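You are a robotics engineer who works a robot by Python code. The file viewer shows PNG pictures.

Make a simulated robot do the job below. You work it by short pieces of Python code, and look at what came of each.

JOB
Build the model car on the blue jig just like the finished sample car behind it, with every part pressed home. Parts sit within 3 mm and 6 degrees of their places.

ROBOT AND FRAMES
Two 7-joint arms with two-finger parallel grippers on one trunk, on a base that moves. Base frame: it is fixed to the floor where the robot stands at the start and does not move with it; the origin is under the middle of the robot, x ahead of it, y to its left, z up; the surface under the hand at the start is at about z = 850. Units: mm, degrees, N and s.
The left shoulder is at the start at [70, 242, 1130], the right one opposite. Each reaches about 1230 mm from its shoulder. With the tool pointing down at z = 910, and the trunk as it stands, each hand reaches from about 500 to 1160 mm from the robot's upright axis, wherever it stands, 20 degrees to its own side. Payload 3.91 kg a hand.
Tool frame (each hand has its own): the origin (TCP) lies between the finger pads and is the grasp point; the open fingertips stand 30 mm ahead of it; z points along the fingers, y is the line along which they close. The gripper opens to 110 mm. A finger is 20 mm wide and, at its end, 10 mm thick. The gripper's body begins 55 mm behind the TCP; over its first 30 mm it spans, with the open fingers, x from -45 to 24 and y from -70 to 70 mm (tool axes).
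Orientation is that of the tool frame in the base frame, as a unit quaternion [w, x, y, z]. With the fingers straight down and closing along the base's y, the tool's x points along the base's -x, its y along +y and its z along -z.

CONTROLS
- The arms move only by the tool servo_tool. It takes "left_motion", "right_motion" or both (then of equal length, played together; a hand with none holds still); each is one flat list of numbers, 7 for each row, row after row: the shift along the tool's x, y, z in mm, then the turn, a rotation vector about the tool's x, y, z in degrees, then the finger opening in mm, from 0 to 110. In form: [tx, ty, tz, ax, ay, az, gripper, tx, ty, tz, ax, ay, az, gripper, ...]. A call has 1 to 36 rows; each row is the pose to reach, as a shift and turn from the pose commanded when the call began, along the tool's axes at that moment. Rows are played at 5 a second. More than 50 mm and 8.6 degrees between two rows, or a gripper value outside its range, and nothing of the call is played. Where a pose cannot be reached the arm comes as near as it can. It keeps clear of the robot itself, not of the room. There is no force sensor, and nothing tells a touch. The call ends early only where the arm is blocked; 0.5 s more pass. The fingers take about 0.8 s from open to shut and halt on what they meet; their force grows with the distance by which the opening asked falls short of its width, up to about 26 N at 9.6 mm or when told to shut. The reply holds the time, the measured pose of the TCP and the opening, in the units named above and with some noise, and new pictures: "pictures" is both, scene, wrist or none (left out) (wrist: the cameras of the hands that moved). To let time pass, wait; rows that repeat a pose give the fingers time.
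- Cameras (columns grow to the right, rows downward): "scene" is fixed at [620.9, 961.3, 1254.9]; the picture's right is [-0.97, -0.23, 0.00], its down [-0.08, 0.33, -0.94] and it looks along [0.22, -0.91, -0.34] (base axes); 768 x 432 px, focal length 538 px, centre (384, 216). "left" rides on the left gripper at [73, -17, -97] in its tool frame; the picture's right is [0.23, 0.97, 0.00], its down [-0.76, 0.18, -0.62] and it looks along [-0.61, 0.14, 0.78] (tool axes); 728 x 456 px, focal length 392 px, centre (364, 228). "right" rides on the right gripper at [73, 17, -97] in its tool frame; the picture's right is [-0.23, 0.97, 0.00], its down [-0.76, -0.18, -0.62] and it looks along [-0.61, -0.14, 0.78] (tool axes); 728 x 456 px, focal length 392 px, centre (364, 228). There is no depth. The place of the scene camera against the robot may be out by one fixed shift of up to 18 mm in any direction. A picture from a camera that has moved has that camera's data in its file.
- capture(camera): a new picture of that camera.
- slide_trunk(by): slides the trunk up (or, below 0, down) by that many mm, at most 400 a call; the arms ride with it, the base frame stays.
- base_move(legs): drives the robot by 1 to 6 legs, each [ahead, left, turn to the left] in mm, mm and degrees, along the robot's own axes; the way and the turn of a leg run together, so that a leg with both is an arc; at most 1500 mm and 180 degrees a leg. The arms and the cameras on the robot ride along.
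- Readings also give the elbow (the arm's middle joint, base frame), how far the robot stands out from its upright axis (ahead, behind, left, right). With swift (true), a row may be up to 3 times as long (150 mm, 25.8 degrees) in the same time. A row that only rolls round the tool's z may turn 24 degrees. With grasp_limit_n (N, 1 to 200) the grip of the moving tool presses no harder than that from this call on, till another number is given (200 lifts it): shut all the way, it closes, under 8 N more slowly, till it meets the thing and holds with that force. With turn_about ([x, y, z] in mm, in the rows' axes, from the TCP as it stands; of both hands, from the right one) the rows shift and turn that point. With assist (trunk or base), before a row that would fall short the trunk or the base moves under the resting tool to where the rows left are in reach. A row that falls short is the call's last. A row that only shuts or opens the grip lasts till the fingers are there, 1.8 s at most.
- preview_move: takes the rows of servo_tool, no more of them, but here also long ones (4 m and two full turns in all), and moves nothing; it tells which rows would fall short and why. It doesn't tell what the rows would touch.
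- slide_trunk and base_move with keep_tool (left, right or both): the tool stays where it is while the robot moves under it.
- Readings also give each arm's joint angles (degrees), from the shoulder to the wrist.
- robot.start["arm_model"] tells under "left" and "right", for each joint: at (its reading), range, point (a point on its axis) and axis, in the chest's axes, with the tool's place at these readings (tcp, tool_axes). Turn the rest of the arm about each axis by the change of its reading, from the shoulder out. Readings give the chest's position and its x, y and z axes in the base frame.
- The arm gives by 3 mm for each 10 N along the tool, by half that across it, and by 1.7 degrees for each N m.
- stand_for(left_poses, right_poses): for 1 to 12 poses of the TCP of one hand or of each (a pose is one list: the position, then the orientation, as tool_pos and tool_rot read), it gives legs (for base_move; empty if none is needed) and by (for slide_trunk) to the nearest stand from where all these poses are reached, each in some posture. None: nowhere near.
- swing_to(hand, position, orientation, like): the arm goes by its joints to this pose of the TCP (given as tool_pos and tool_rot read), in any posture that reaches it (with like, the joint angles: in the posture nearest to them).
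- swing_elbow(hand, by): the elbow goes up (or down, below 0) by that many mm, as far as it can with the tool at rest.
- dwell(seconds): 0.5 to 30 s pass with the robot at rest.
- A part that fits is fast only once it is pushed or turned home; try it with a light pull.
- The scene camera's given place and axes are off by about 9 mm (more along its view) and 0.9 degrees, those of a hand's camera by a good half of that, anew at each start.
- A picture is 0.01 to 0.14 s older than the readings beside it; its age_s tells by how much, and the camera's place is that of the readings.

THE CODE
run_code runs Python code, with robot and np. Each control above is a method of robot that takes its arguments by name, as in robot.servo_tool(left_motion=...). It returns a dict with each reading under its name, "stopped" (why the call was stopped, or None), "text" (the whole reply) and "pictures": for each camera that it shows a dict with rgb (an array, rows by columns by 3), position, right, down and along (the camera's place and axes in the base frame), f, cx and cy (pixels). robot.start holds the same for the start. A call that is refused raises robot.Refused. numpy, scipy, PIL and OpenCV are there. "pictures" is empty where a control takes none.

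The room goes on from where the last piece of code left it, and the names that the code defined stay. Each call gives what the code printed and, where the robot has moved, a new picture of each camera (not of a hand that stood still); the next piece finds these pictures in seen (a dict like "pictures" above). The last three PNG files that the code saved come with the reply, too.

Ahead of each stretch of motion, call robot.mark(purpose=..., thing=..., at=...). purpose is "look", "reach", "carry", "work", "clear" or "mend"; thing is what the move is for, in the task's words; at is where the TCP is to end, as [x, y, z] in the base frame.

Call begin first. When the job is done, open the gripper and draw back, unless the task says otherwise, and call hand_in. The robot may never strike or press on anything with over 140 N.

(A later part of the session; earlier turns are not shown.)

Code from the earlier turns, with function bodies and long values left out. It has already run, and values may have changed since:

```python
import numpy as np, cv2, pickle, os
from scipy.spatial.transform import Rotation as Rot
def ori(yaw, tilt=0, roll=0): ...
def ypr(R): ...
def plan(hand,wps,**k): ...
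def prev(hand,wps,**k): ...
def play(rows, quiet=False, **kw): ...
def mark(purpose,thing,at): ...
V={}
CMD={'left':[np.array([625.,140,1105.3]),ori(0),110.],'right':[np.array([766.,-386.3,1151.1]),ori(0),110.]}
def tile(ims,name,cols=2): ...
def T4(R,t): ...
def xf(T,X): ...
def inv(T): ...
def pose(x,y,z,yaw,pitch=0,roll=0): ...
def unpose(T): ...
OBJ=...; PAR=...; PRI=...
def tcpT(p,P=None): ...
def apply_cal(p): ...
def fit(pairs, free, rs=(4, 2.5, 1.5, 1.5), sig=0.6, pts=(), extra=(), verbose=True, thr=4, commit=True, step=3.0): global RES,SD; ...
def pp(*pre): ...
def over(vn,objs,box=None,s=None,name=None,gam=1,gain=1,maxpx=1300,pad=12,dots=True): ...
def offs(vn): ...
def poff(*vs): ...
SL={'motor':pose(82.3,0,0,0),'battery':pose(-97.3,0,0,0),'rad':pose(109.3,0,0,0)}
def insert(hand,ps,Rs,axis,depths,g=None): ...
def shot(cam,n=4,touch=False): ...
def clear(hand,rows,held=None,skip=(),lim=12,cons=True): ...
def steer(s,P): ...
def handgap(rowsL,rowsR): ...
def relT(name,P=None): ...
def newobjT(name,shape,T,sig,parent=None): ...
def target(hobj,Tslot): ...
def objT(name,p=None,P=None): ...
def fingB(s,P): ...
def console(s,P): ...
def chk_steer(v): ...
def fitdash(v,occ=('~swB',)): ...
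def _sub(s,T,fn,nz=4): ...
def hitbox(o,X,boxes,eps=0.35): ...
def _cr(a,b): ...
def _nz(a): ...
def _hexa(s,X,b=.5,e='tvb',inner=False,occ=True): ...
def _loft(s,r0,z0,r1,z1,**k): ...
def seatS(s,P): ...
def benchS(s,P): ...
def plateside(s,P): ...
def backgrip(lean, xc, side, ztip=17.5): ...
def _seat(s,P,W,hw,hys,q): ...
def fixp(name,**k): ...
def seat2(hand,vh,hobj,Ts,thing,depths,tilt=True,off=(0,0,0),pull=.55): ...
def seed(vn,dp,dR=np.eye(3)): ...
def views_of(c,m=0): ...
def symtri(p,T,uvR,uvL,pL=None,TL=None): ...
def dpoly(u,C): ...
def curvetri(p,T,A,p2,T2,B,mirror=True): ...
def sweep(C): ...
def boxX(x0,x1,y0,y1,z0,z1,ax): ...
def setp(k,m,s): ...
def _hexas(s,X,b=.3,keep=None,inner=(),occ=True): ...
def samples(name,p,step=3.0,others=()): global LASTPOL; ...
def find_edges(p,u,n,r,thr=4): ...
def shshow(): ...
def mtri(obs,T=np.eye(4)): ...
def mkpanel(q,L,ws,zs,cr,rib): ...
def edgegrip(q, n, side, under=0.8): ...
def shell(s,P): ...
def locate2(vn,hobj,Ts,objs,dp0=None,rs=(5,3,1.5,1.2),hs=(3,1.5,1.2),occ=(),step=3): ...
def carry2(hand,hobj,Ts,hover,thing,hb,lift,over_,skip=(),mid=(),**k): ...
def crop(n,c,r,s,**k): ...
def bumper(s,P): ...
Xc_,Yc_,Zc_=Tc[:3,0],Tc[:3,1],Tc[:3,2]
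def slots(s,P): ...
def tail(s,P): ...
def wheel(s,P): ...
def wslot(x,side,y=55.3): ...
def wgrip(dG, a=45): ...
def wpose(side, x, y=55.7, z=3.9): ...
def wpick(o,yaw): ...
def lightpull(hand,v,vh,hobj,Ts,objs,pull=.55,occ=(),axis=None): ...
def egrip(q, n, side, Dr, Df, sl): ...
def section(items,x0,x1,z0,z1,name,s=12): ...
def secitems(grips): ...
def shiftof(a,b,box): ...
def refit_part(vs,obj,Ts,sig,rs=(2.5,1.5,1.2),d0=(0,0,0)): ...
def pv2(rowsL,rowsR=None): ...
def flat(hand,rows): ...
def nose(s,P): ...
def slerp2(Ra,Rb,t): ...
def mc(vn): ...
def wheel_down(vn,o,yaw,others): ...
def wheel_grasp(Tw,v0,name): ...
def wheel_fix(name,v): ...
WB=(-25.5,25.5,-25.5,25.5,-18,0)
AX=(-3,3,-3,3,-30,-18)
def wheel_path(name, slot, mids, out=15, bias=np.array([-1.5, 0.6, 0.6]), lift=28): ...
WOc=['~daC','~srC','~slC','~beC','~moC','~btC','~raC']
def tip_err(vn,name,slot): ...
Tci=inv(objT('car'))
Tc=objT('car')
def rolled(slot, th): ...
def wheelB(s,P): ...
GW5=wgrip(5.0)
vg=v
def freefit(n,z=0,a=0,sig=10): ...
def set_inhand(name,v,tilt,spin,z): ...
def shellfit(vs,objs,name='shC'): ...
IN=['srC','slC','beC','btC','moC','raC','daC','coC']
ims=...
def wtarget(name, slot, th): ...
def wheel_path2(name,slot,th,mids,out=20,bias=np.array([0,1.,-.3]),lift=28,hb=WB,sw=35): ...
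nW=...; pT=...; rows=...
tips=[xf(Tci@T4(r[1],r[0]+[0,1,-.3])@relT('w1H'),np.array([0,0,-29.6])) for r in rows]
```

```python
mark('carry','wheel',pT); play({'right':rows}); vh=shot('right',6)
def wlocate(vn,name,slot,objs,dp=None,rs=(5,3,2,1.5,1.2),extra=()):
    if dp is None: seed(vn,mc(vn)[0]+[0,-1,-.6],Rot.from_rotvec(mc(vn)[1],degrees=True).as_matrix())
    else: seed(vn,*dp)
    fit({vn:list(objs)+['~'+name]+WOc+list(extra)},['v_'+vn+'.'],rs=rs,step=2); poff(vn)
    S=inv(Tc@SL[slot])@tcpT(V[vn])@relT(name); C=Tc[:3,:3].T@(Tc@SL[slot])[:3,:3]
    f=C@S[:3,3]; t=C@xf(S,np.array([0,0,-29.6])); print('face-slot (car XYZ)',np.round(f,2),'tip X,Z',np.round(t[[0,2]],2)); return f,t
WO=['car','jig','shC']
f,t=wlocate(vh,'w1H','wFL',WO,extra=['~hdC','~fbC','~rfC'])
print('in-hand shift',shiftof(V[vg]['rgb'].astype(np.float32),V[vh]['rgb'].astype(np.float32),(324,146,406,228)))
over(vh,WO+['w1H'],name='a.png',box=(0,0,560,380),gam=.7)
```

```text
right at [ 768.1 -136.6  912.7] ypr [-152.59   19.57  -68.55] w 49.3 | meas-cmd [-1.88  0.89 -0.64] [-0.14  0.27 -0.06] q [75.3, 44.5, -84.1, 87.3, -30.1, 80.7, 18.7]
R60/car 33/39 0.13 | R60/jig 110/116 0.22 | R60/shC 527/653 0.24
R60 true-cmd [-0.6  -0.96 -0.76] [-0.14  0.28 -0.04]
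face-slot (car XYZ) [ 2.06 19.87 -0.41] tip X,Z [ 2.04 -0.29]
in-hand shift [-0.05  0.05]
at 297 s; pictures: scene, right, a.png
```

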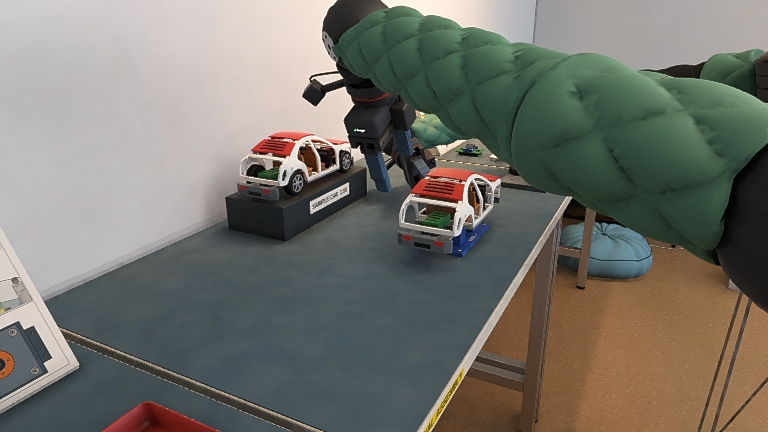

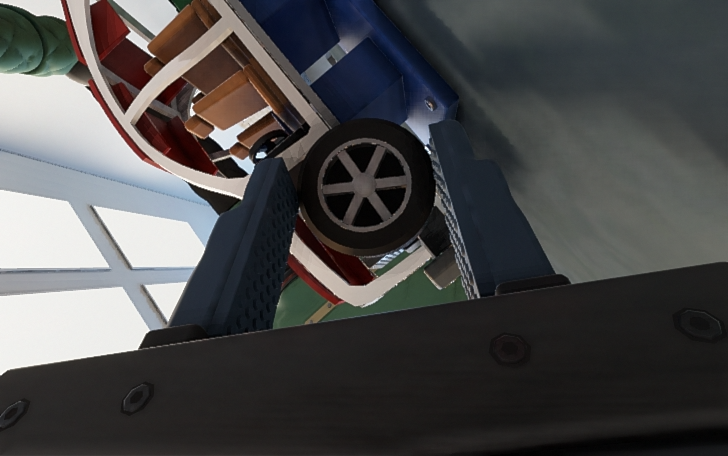

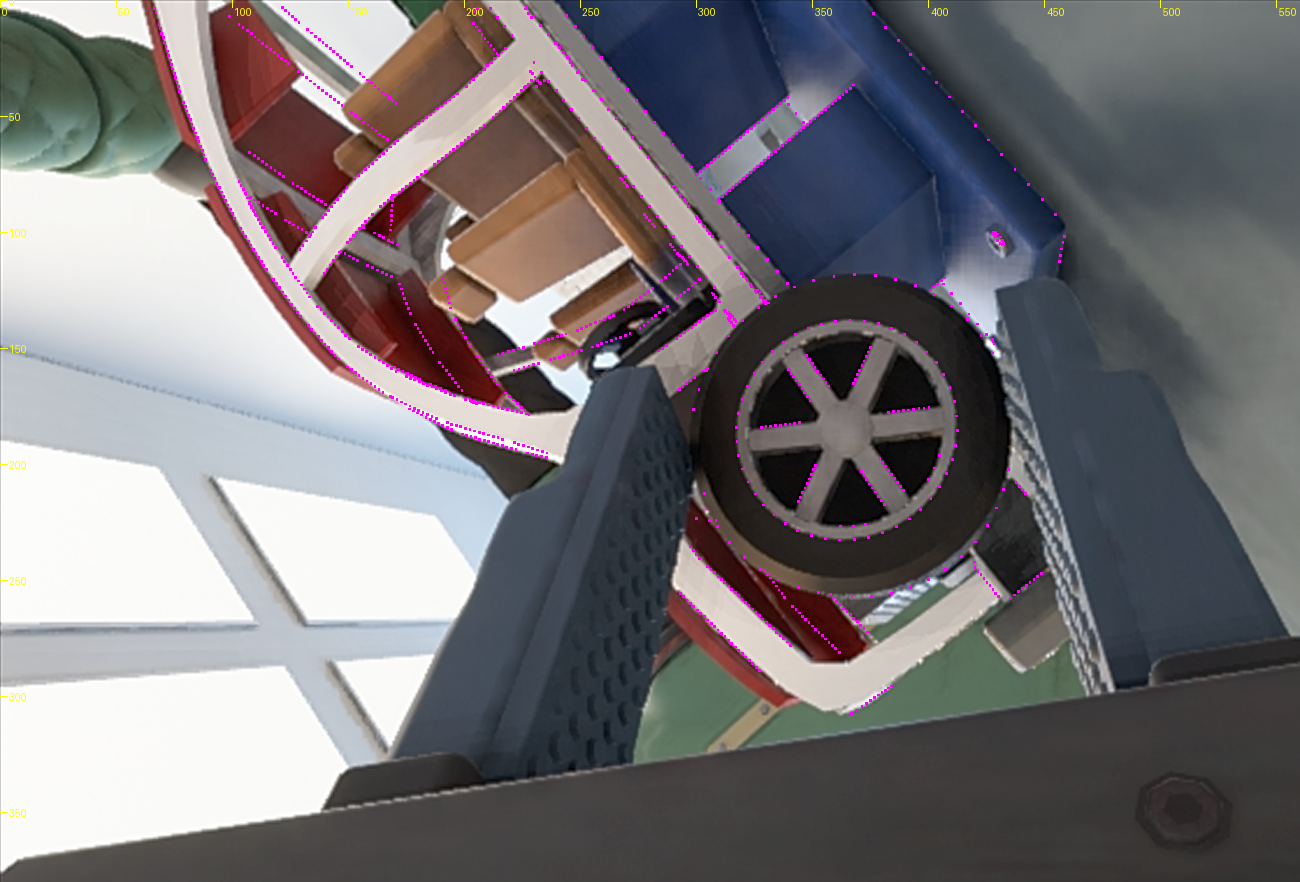

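```python
kv={k:PAR[k] for k in PAR if k.startswith('v_%s.'%vh)}; o1=offs(vh)
f2,t2=wlocate(vh,'w1H','wFL',['car','jig'],dp=o1,rs=(2,1.5,1.2),extra=['~shC','~hdC','~fbC','~rfC'])
for k in kv: PAR[k]=kv[k]
apply_cal(V[vh])
tm=(t+t2)/2; p0,Rs,g=CMD['right']
ps=p0-Xc_*tm[0]-Zc_*tm[2]-Yc_*f[1]; print(np.round(tm,2))
if np.abs((t-t2)[[0,2]]).max()<1.0:
    mark('work','wheel',ps); insert('right',ps,Rs,-nW,[18.5,15.5,13,10.8,9])
    v=shot('right',6,touch=True)
    f,t=wlocate(v,'w1H','wFL',WO,dp=offs(vh),rs=(4,2,1.5,1.2),extra=['~hdC','~fbC','~rfC'])
    print('in-hand shift',shiftof(V[vh]['rgb'].astype(np.float32),V[v]['rgb'].astype(np.float32),(324,146,406,228)))
```

```text
R60/car 33/39 0.09 | R60/jig 116/117 0.13
R60 true-cmd [-0.96 -0.43 -0.56] [-0.22  0.07  0.07]
face-slot (car XYZ) [ 1.68 19.4  -0.31] tip X,Z [ 1.72 -0.3 ]
[ 1.88 -9.97 -0.29]
right at [ 759.7 -133.4  913.9] ypr [-152.59   19.57  -68.55] w 49.3 | meas-cmd [-0.2  -0.38  0.29] [-0.14  0.27 -0.06] q [75.2, 44.9, -84.0, 89.1, -30.4, 79.7, 19.2]
R61/car 28/34 0.23 | R61/jig 112/116 0.21 | R61/shC 557/698 0.24
R61 true-cmd [-0.27 -0.36 -0.73] [-0.18  0.31  0.05]
face-slot (car XYZ) [-0.44  9.16 -0.08] tip X,Z [-0.41  0.05]
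in-hand shift [ 0.01 -0.07]
at 298 s; pictures: scene, right
```

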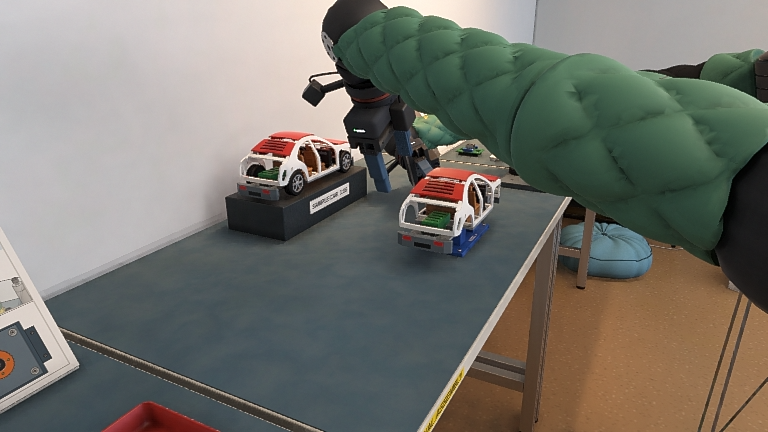

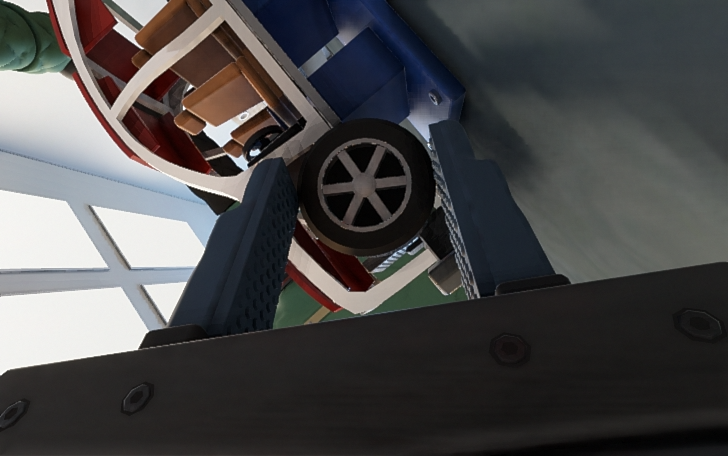

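```python
vh2=v
zl=Rs[:,2]-nW*(Rs[:,2]@nW); zl/=np.linalg.norm(zl)
ps2=ps+Xc_*.3
def wpush(d): return ps2+nW*d+zl*max(0,-d)/3
play({'right':[(wpush(d),Rs,g) for d in (6.5,3.5,.8,-1.6,-4,-4)]})
v=shot('right',6,touch=True)
f,t=wlocate(v,'w1H','wFL',WO,dp=(offs(vh2)[0]+nW*4-zl*4/3,offs(vh2)[1]),rs=(4,2,1.5,1.2),extra=['~hdC','~fbC','~rfC'])
print('in-hand shift',shiftof(V[vh]['rgb'].astype(np.float32),V[v]['rgb'].astype(np.float32),(324,146,406,228)))
T=freefit(v,-.6,-4.6); T0_=freefit(vh2,-.6,-4.6); print(np.round(T[:3,3],2),np.round(T0_[:3,3],2),np.round(np.degrees(T[:2,2]),2),np.round(np.degrees(T0_[:2,2]),2))
print('deflection',np.round(Tc[:3,:3].T@(offs(v)[0]-offs(vh2)[0]),2))
over(v,WO+['w1H'],name='a.png',box=(140,0,520,340),gam=.7)
```

```text
right at [ 749.5 -130.   914.6] ypr [-152.59   19.57  -68.55] w 49.3 | meas-cmd [ 2.   -0.98  1.67] [-0.14  0.27 -0.06] q [74.9, 45.7, -83.9, 90.9, -30.7, 78.5, 19.7]
R62/car 29/36 0.24 | R62/jig 117/120 0.21 | R62/shC 556/699 0.27
R62 true-cmd [ 2.69 -2.55 -0.01] [-0.15  0.17 -0.1 ]
face-slot (car XYZ) [ 0.02 -0.39 -0.07] tip X,Z [-0.03 -0.  ]
in-hand shift [-0.04  0.06]
[-0.15  0.32 -0.56] [-0.13  0.37 -0.62] [ 0.64 -0.59] [ 1.14 -0.33]
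deflection [1.4  3.4  0.71]
at 299 s; pictures: scene, right, a.png
```

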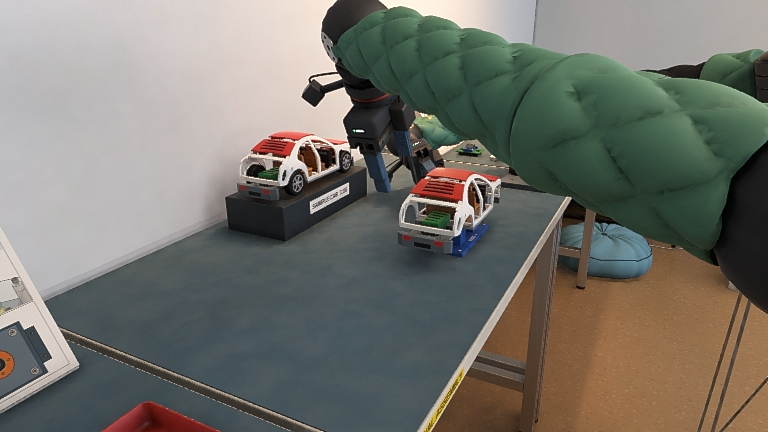

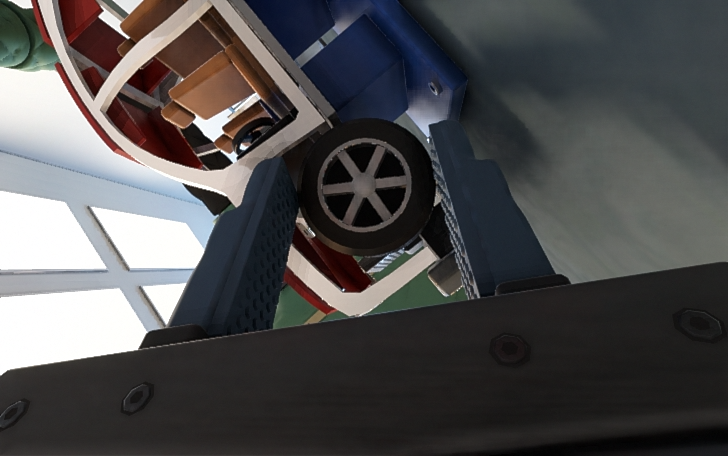

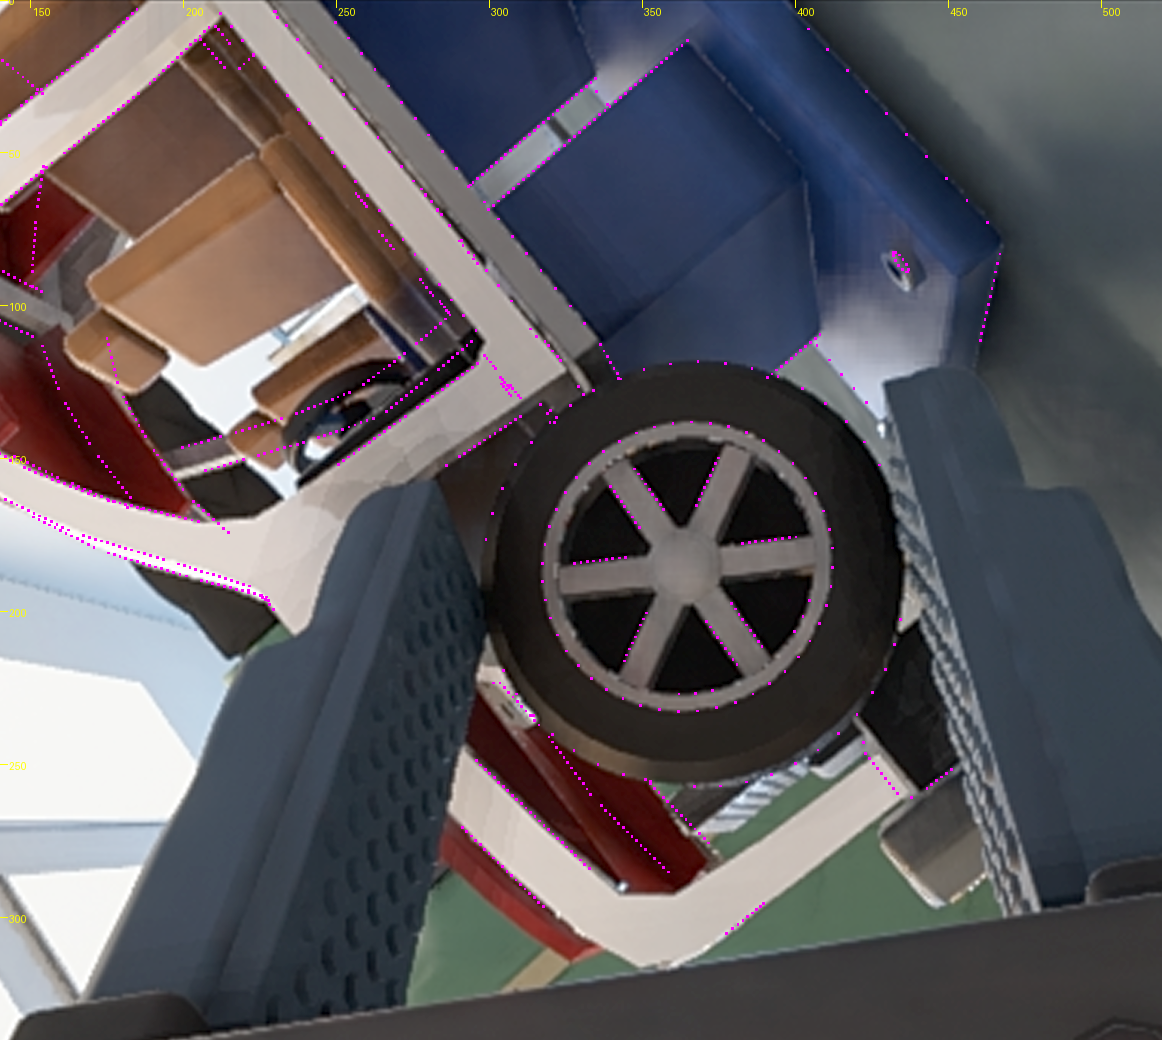

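```python
vP=v; dv=offs(vP)[0]-offs(vh2)[0]; p0,R0_,g=CMD['right']
play({'right':[(p0+dv*.6,R0_,g),(p0+dv,R0_,g),(p0+dv+nW*.55,R0_,g)]})
v=shot('right',6,touch=True)
f,t=wlocate(v,'w1H','wFL',WO,dp=(offs(vh2)[0]-nW*.5,offs(vP)[1]),rs=(3,1.5,1.2),extra=['~hdC','~fbC','~rfC'])
a=V[vP]['rgb'].astype(np.float32); b=V[v]['rgb'].astype(np.float32)
for bx in ((100,5,300,130),(324,146,406,228)): print(bx,shiftof(a,b,bx))
for n in ('R58','R59'): fit({n:['car','jig','~shC','~fbC']+WOc},['v_%s.'%n],rs=(4,2,1.5,1.2),step=2)
for vs in (['R51','R52'],['R53','R54'],['R58','R59'],['R60','R61','R62']):
    fixp('fbC',x=(127.45,1.5),z=(-14.85,1.5),y=(0,.05))
    fit({n:['fbC','~shC','~car']+(['~w1H'] if n>'R58' else ['~w0H'] if n<'R53' else []) for n in vs},['fbC.'],rs=(2.5,1.5,1.2),step=1); pp('fbC.')
ims=[crop('R53',xf(Tc,np.array([127,45,-5.])),18,620,gam=.7),crop('R54',xf(Tc,np.array([127,45,-5.])),18,620,gam=.7),crop('R58',xf(Tc,np.array([127,45,-5.])),18,620,gam=.7),crop('R62',xf(Tc,np.array([127,45,-5.])),18,620,gam=.7)]
tile(ims,'a.png',cols=2)
```

```text
right at [ 749.6 -129.9  914.5] ypr [-152.64   19.6   -68.71] w 49.3 | meas-cmd [-1.39  1.44  0.86] [-0.02  0.37 -0.17] q [74.9, 45.6, -83.9, 90.7, -30.6, 78.8, 19.6]
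R63/car 29/36 0.17 | R63/jig 117/122 0.22 | R63/shC 554/698 0.28
R63 true-cmd [-0.85 -0.12 -0.73] [-0.16  0.26 -0.01]
face-slot (car XYZ) [-0.03 -0.5  -0.03] tip X,Z [-0.03  0.08]
(100, 5, 300, 130) [-0.24 -0.29]
(324, 146, 406, 228) [0. 0.]
R58/car 95/98 0.19 | R58/jig 108/108 0.24
R59/car 4/4 0.13 | R59/jig 96/97 0.28
R51/fbC 21/21 0.08 | R52/fbC 25/25 0.13
fbC. x=127.81(0.08) y=-0.00(0.05) z=-14.18(0.11) a=-0.00(0.10) b=0.00(0.10) c=-0.00(0.10)
R54/fbC 1/1 0.03
fbC. x=127.55(0.60) y=0.00(0.05) z=-14.85(1.50) a=0.00(0.10) b=0.00(0.10) c=-0.00(0.10)
R58/fbC 65/67 0.21 | R59/fbC 26/26 0.16
fbC. x=127.63(0.12) y=0.00(0.05) z=-14.30(0.09) a=0.00(0.10) b=0.01(0.10) c=0.01(0.10)
R60/fbC 41/43 0.22 | R61/fbC 29/29 0.35 | R62/fbC 30/30 0.30
fbC. x=127.77(0.05) y=0.00(0.05) z=-14.16(0.11) a=-0.14(0.05) b=0.01(0.10) c=-0.01(0.10)
at 300 s; pictures: scene, a.png
```

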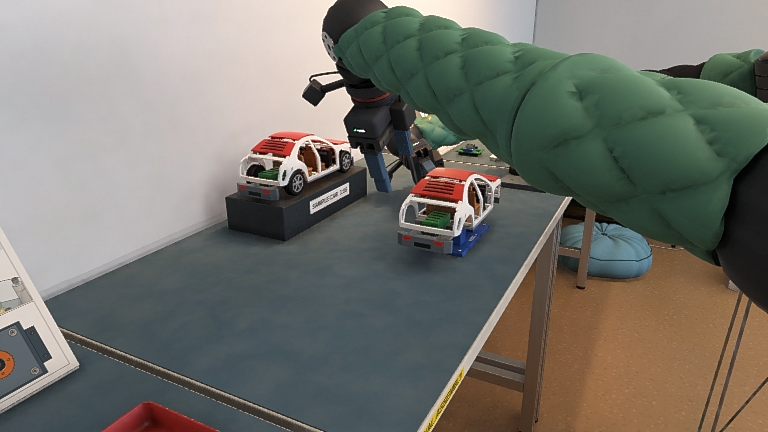

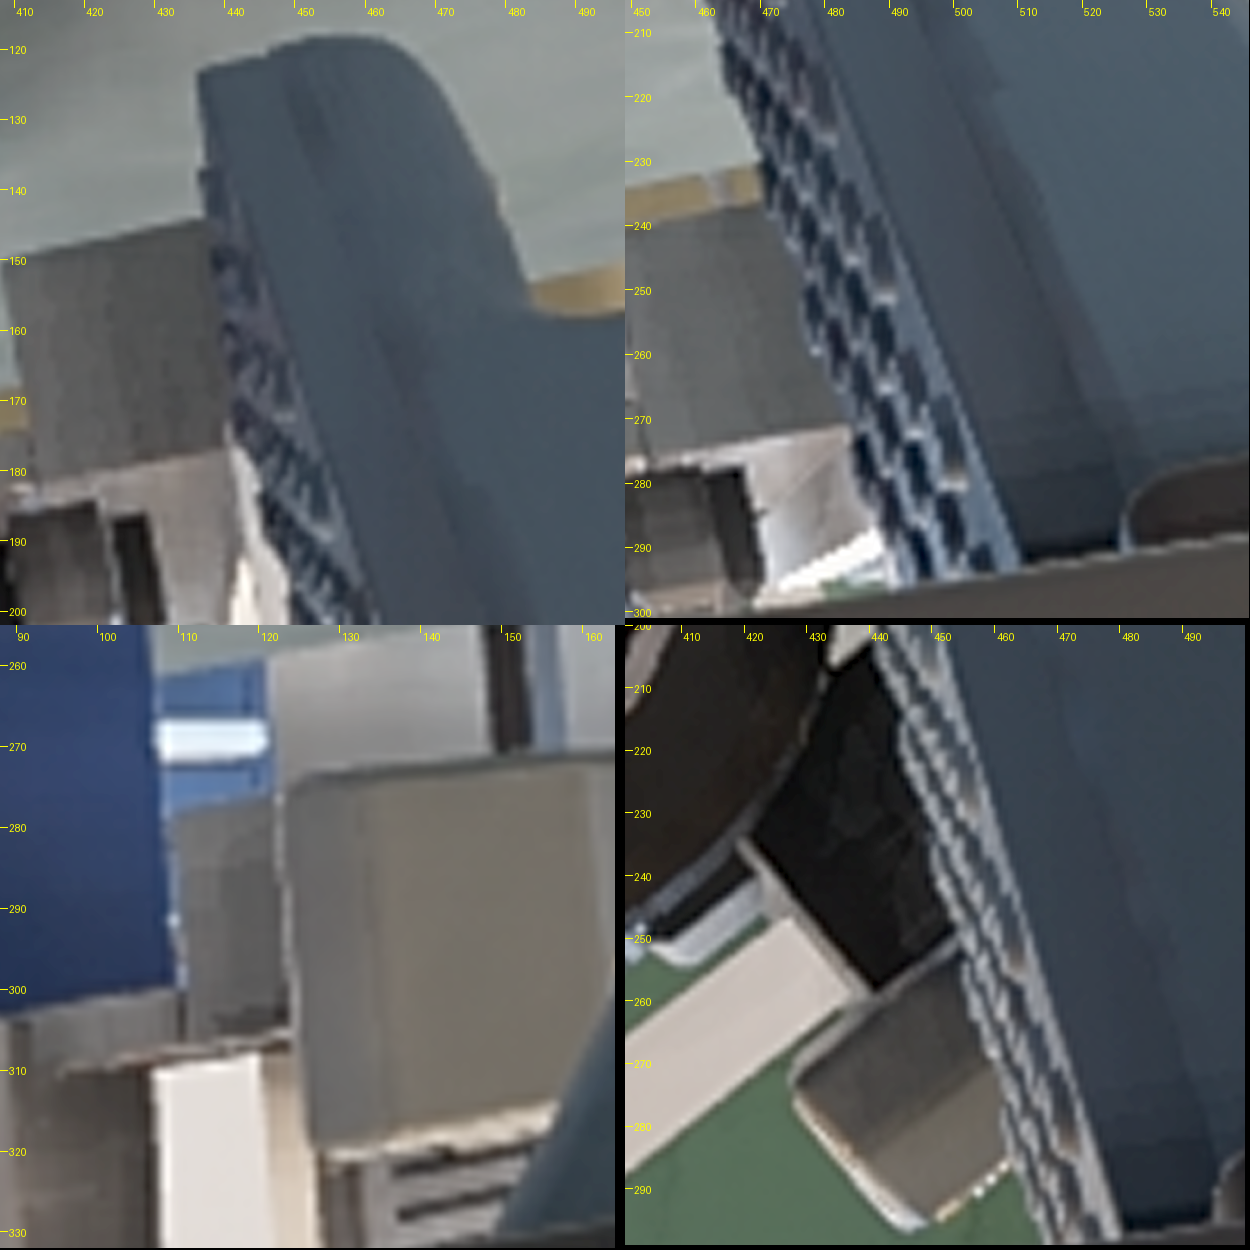

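```python
pr0,Rr0,_=CMD['right']; prn=pr0-nW*.5
mark('clear','wheel',prn+nW*24)
play({'right':[(prn,Rr0,54)]})
pl0,Rl0,gl=CMD['left']; bL=np.array([-2.0,-.5,-1.8])
Rp=Tc[:3,:3]@ori(-90); pc=xf(Tc,np.array([-19,0,118.6]))-bL
wl=[(pc+[12,45,40],slerp2(Rl0,Rp,.8),0),(pc+Zc_*5,Rp,0,20)]
rl=plan('left',wl,blend=20); print(prev('left',wl,blend=20)); clear('left',[(r[0]+bL,r[1],r[2]) for r in rl],lim=20,cons=False)
rr=plan('right',[(prn+nW*22,Rr0,54,12)]); rr=rr+[rr[-1]]*(len(rl)-len(rr)); print(len(rl),len(rr),min(handgap(rl,rr)))
mark('reach','body shell',pc)
play({'left':rl,'right':rr})
vA=shot('right',6); vAL=shot('left',4)
newobjT('wFL',wheel,SL['wFL']@pose(0,0,0,-3),(1.,1.,1.5,2,2,4),'car'); OBJ['wFL']['fat']=0
seed(vA,mc(vA)[0]+[0,-1,-.6],Rot.from_rotvec(mc(vA)[1],degrees=True).as_matrix())
fit({vA:WO+['~wFL','~hdC','~fbC','~rfC']+WOc},['v_'+vA+'.'],rs=(4,2,1.5,1.2),step=2); poff(vA)
fit({vA:['wFL']},['wFL.'],rs=(3,2,1.5,1.2),step=1); print(np.round(unpose(inv(SL['wFL'])@relT('wFL')),2))
over(vA,WO+['wFL'],name='a.png',box=(40,0,520,340),gam=.7)
```

```text
right at [ 749.8 -129.8  914.1] ypr [-152.58   19.72  -68.65] w 54.5 | meas-cmd [-0.7   1.42  0.46] [-0.13  0.45 -0.09] q [74.9, 45.5, -83.9, 90.6, -30.6, 78.8, 19.7]
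(8, 'every row is in reach')
clearance (8 rows): {('fingers', 'car'): (5.3, 7)}
8 8 115.1
left at [ 701.8    8.3 1024.9] ypr [165.86   0.17  -0.44] w 0.0 | meas-cmd [-2.87  1.9  -1.55] [ 0.52  0.19 -0.08] q [99.7, 30.9, -92.2, 109.1, -81.8, 90.1, 63.8]
right at [ 770.5 -135.3  915.6] ypr [-152.64   19.6   -68.71] w 54.5 | meas-cmd [-1.34  1.26  1.9 ] [-0.02  0.37 -0.17] q [76.0, 44.2, -84.8, 87.1, -29.8, 80.6, 18.5]
R64/car 58/65 0.19 | R64/jig 123/131 0.33 | R64/shC 525/712 0.21
R64 true-cmd [-1.17 -1.05 -0.3 ] [-0.09  0.12 -0.3 ]
R64/wFL 226/227 0.21
[ 0.51 -0.02 -1.21 -3.09  0.59 -0.1 ]
at 304 s; pictures: scene, right, left, a.png
```

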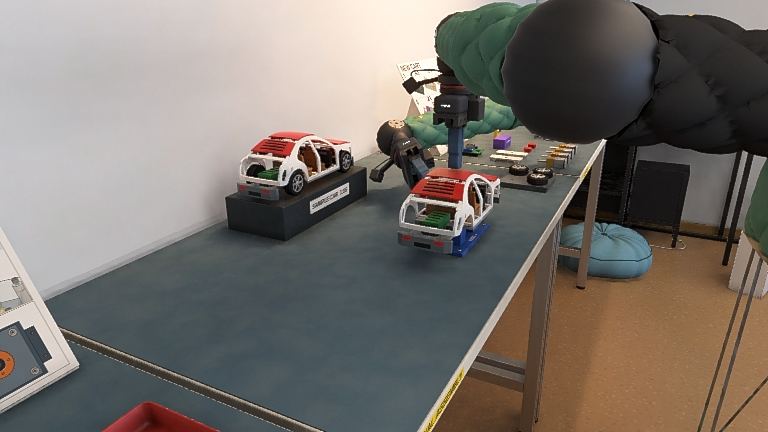

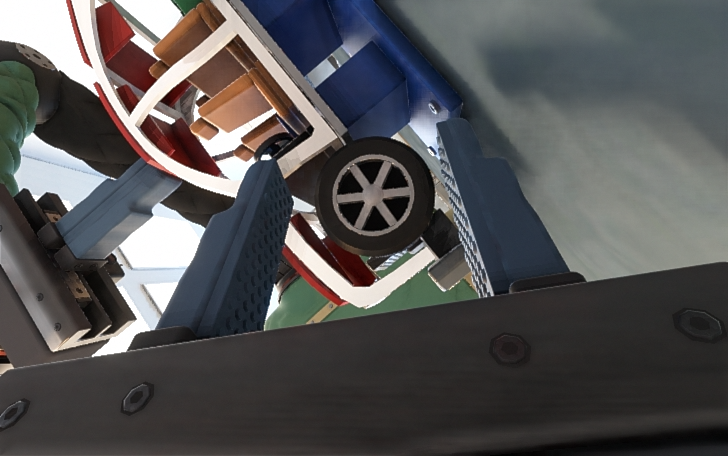

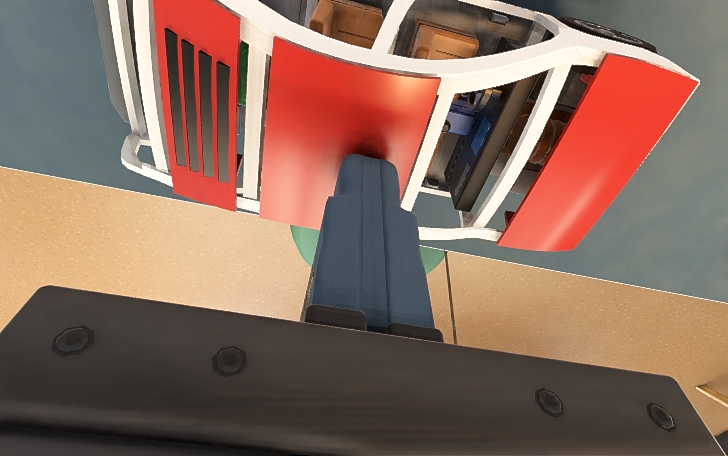

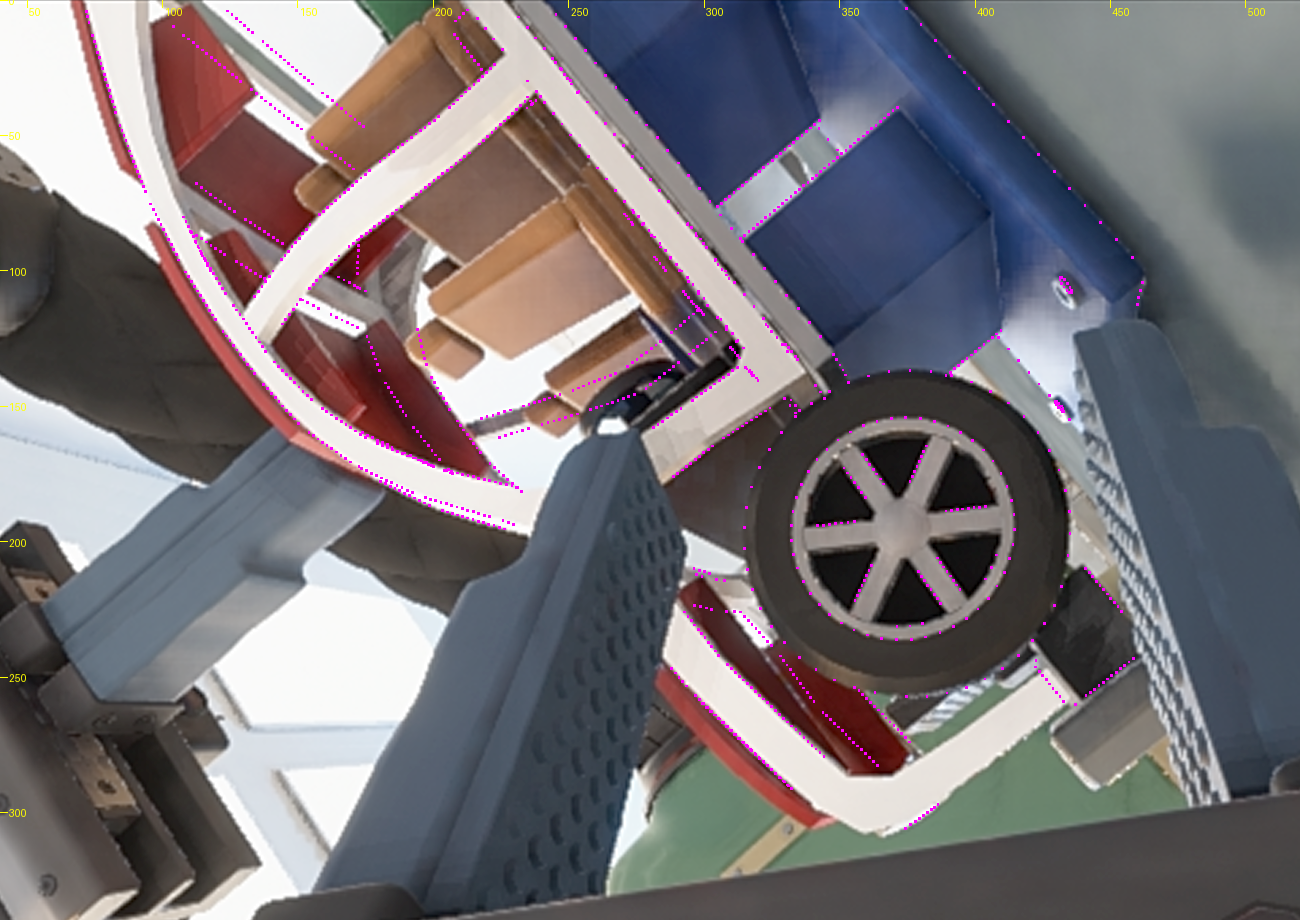

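```python
mark('work','body shell',pc)
play({'left':[(pc+Zc_*d,Rp,0) for d in (1,-3,-7,-10.5,-10.5)]})
vB=shot('right',6)
def gapview(vs,name='a.png'):
    ims=[crop(n,xf(Tc,np.array([x,55.5,1.])),13,430) for n in vs for x in (-15,20,50)]; tile(ims,name,cols=3)
def shifts(n0,n1):
    a=V[n0]['rgb'].astype(np.float32); b=V[n1]['rgb'].astype(np.float32)
    for nm,bx in (('rail rear',(65,5,125,75)),('rail mid',(105,85,150,140)),('nose',(300,265,400,305)),('jig',(300,10,440,100)),('wheel',(330,150,420,240)),('seat',(195,80,250,125))): print(nm,shiftof(a,b,bx),end='; ')
shifts(vA,vB); gapview([vA,vB])
```

```text
left at [ 701.2    7.5 1018.9] ypr [165.75  -0.28  -0.5 ] w 0.0 | meas-cmd [-3.51  1.11  7.95] [ 0.46 -0.27 -0.19] q [99.3, 30.8, -92.4, 109.0, -82.7, 89.8, 63.8]
rail rear [ 2.36 -1.46]; rail mid [ 2.38 -1.44]; nose [ 3.3  -1.43]; jig [ 0.74 -0.21]; wheel [ 1.01 -0.13]; seat [ 0.72 -0.15];
at 305 s; pictures: scene, left, a.png
```

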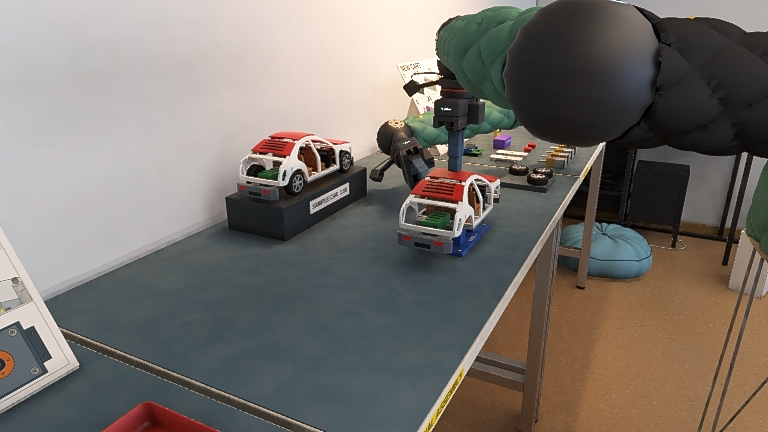

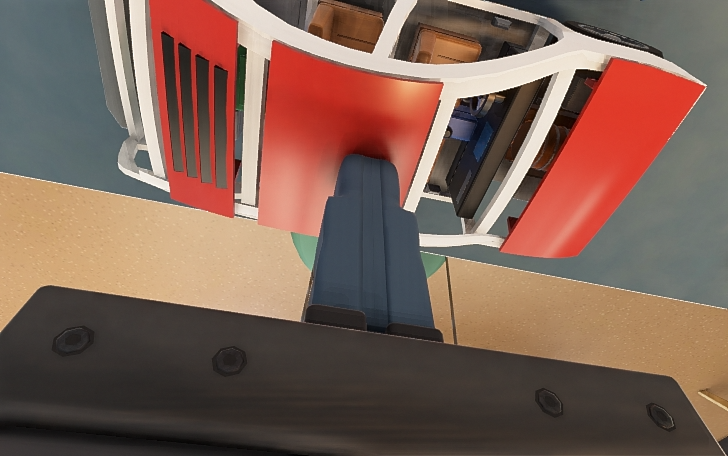

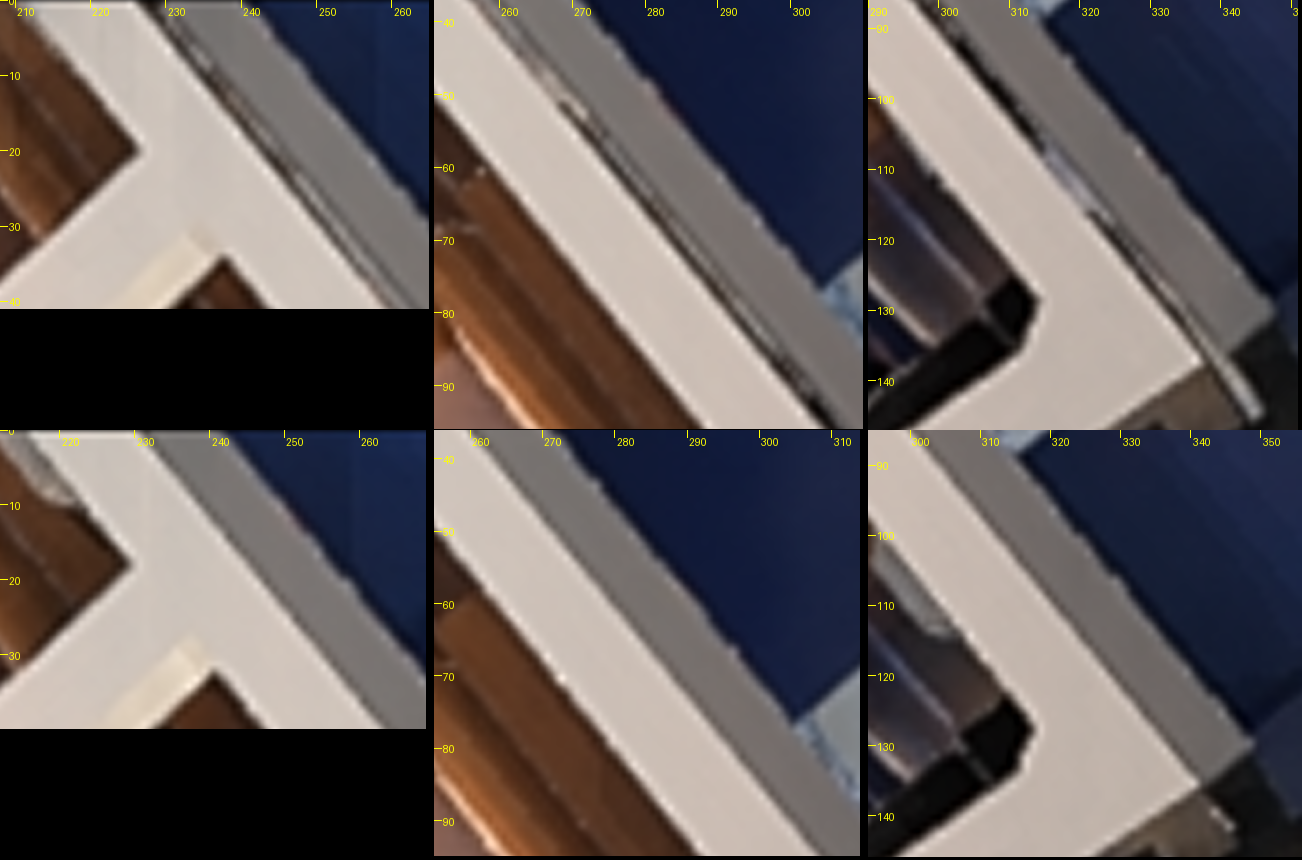

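```python
mark('clear','body shell',pc+Zc_*12)
play({'left':[(pc+Zc_*d,Rp,0) for d in (-6,0,8,14)]})
vC=shot('right',6); vCL=shot('left',5)
shifts(vB,vC); gapview([vB,vC])
```

```text
left at [ 700.6    6.8 1033.1] ypr [ 1.6586e+02  6.0000e-02 -4.6000e-01] w 0.0 | meas-cmd [-4.05  0.39 -2.35] [ 0.5   0.08 -0.08] q [100.0, 30.8, -91.6, 108.9, -81.4, 90.7, 63.8]
rail rear [ 0.38 -0.38]; rail mid [ 0.48 -0.17]; nose [ 0.45 -0.54]; jig [ 0.25 -0.15]; wheel [ 0.27 -0.45]; seat [ 0.41 -0.19];
at 306 s; pictures: scene, left, a.png
```

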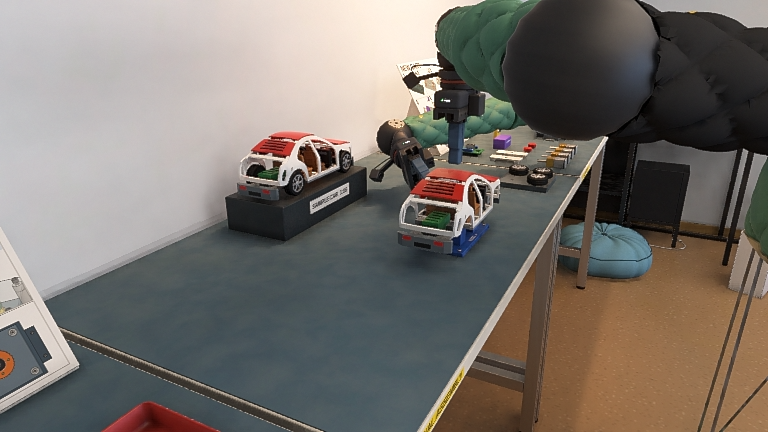

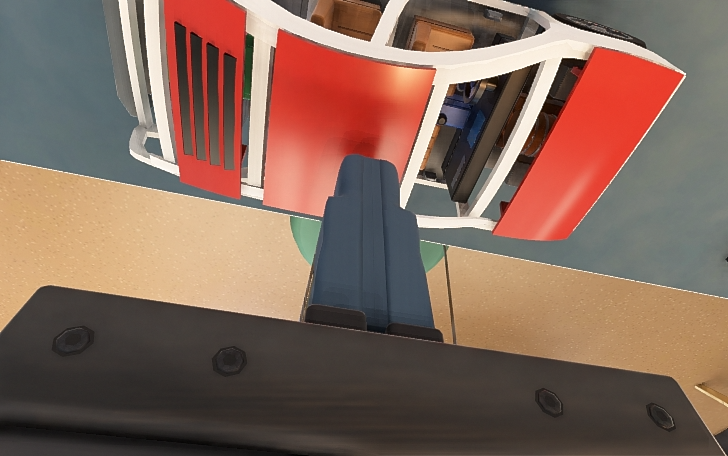

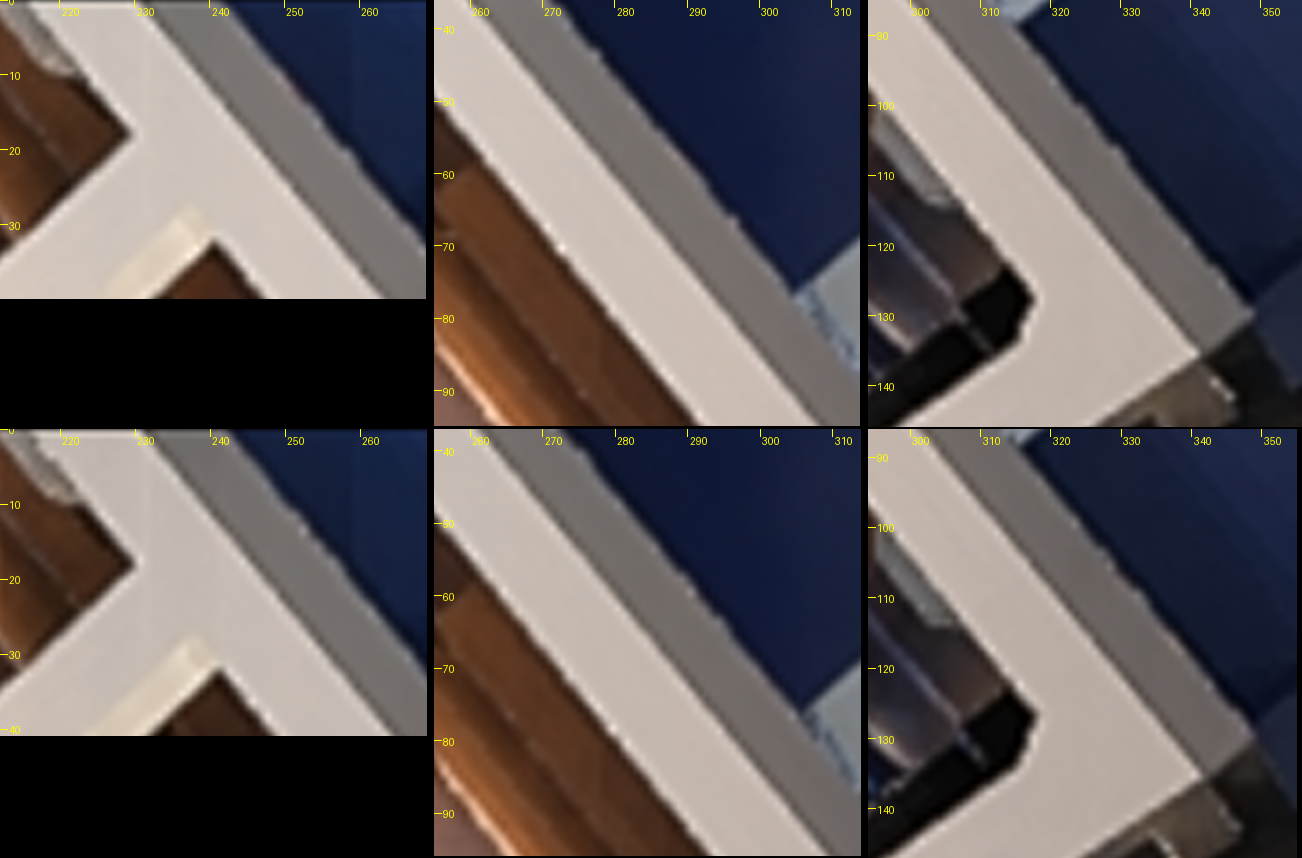

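```python
for n in (vB,vC): seed(n,*offs(vA))
fixp('shC',x=(-1.2,1),y=(0,.05),z=(0,1),a=(0,.02),b=(0,.3),c=(0,.02))
OCC=['~wFL','~hdC','~fbC','~rfC','~lvC']+WOc
for n in (vA,vC):
    PAR['shC.z']=1. if n==vA else 0.
    fit({n:['car','jig','shC']+OCC},['v_%s.'%n,'shC.'],rs=(3,2,1.5,1.2),step=2); pp('shC.')
    sh=relT('shC')
    for o,s_,T0_ in (('rfC','rf',SL['rf']),('lvC','lv',SL['lv']),('hdC','hd',SL['hd'])):
        t=T0_[:3,3]+[0,0,PAR['shC.z']]; fixp(o,x=(t[0],1),y=(0,.02),z=(t[2],1.5),a=(0,.02),b=(0,.02),c=(0,.02))
        fit({n:[o,'~shC']},[o+'.'],rs=(2,1.5,1.2),step=1.5); print('   ',o,'dx %.2f dz rel shell %.2f'%(PAR[o+'.x']-T0_[0,3],PAR[o+'.z']-T0_[2,3]-PAR['shC.z']))
ims=[crop(n,xf(Tc,np.array(c)),16,430,gam=.8) for n in (vA,vC) for c in ([-78,42,74.],[-30,36,84.],[92,52,47.])]; tile(ims,'a.png',cols=3)
ims=[crop('R2',xf(objT('sam'),np.array(c)),16,430,gam=.8) for c in ([-78,-42,74.],[-30,-36,84.],[92,-52,47.])]; tile(ims,'b.png',cols=3)
```

```text
R64/car 59/65 0.09 | R64/jig 127/131 0.25 | R64/shC 523/703 0.23
shC. x=-1.17(0.07) y=-0.01(0.05) z=0.92(0.07) a=0.02(0.02) b=-0.12(0.05) c=0.00(0.02)
R64/rfC 85/114 0.21
    rfC dx 0.23 dz rel shell 0.06
R64/lvC 70/95 0.26
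    lvC dx 0.94 dz rel shell -0.47
R64/hdC 52/76 0.21
    hdC dx -0.42 dz rel shell 0.42
R66/car 51/57 0.09 | R66/jig 129/132 0.24 | R66/shC 568/764 0.22
shC. x=-1.03(0.07) y=-0.00(0.05) z=-0.28(0.07) a=0.01(0.02) b=-0.10(0.05) c=0.00(0.02)
R66/rfC 89/118 0.25
    rfC dx 0.63 dz rel shell 0.06
R66/lvC 69/92 0.25
    lvC dx 1.02 dz rel shell -0.46
R66/hdC 52/80 0.19
    hdC dx -0.24 dz rel shell 0.42
at 306 s; pictures: a.png, b.png
```

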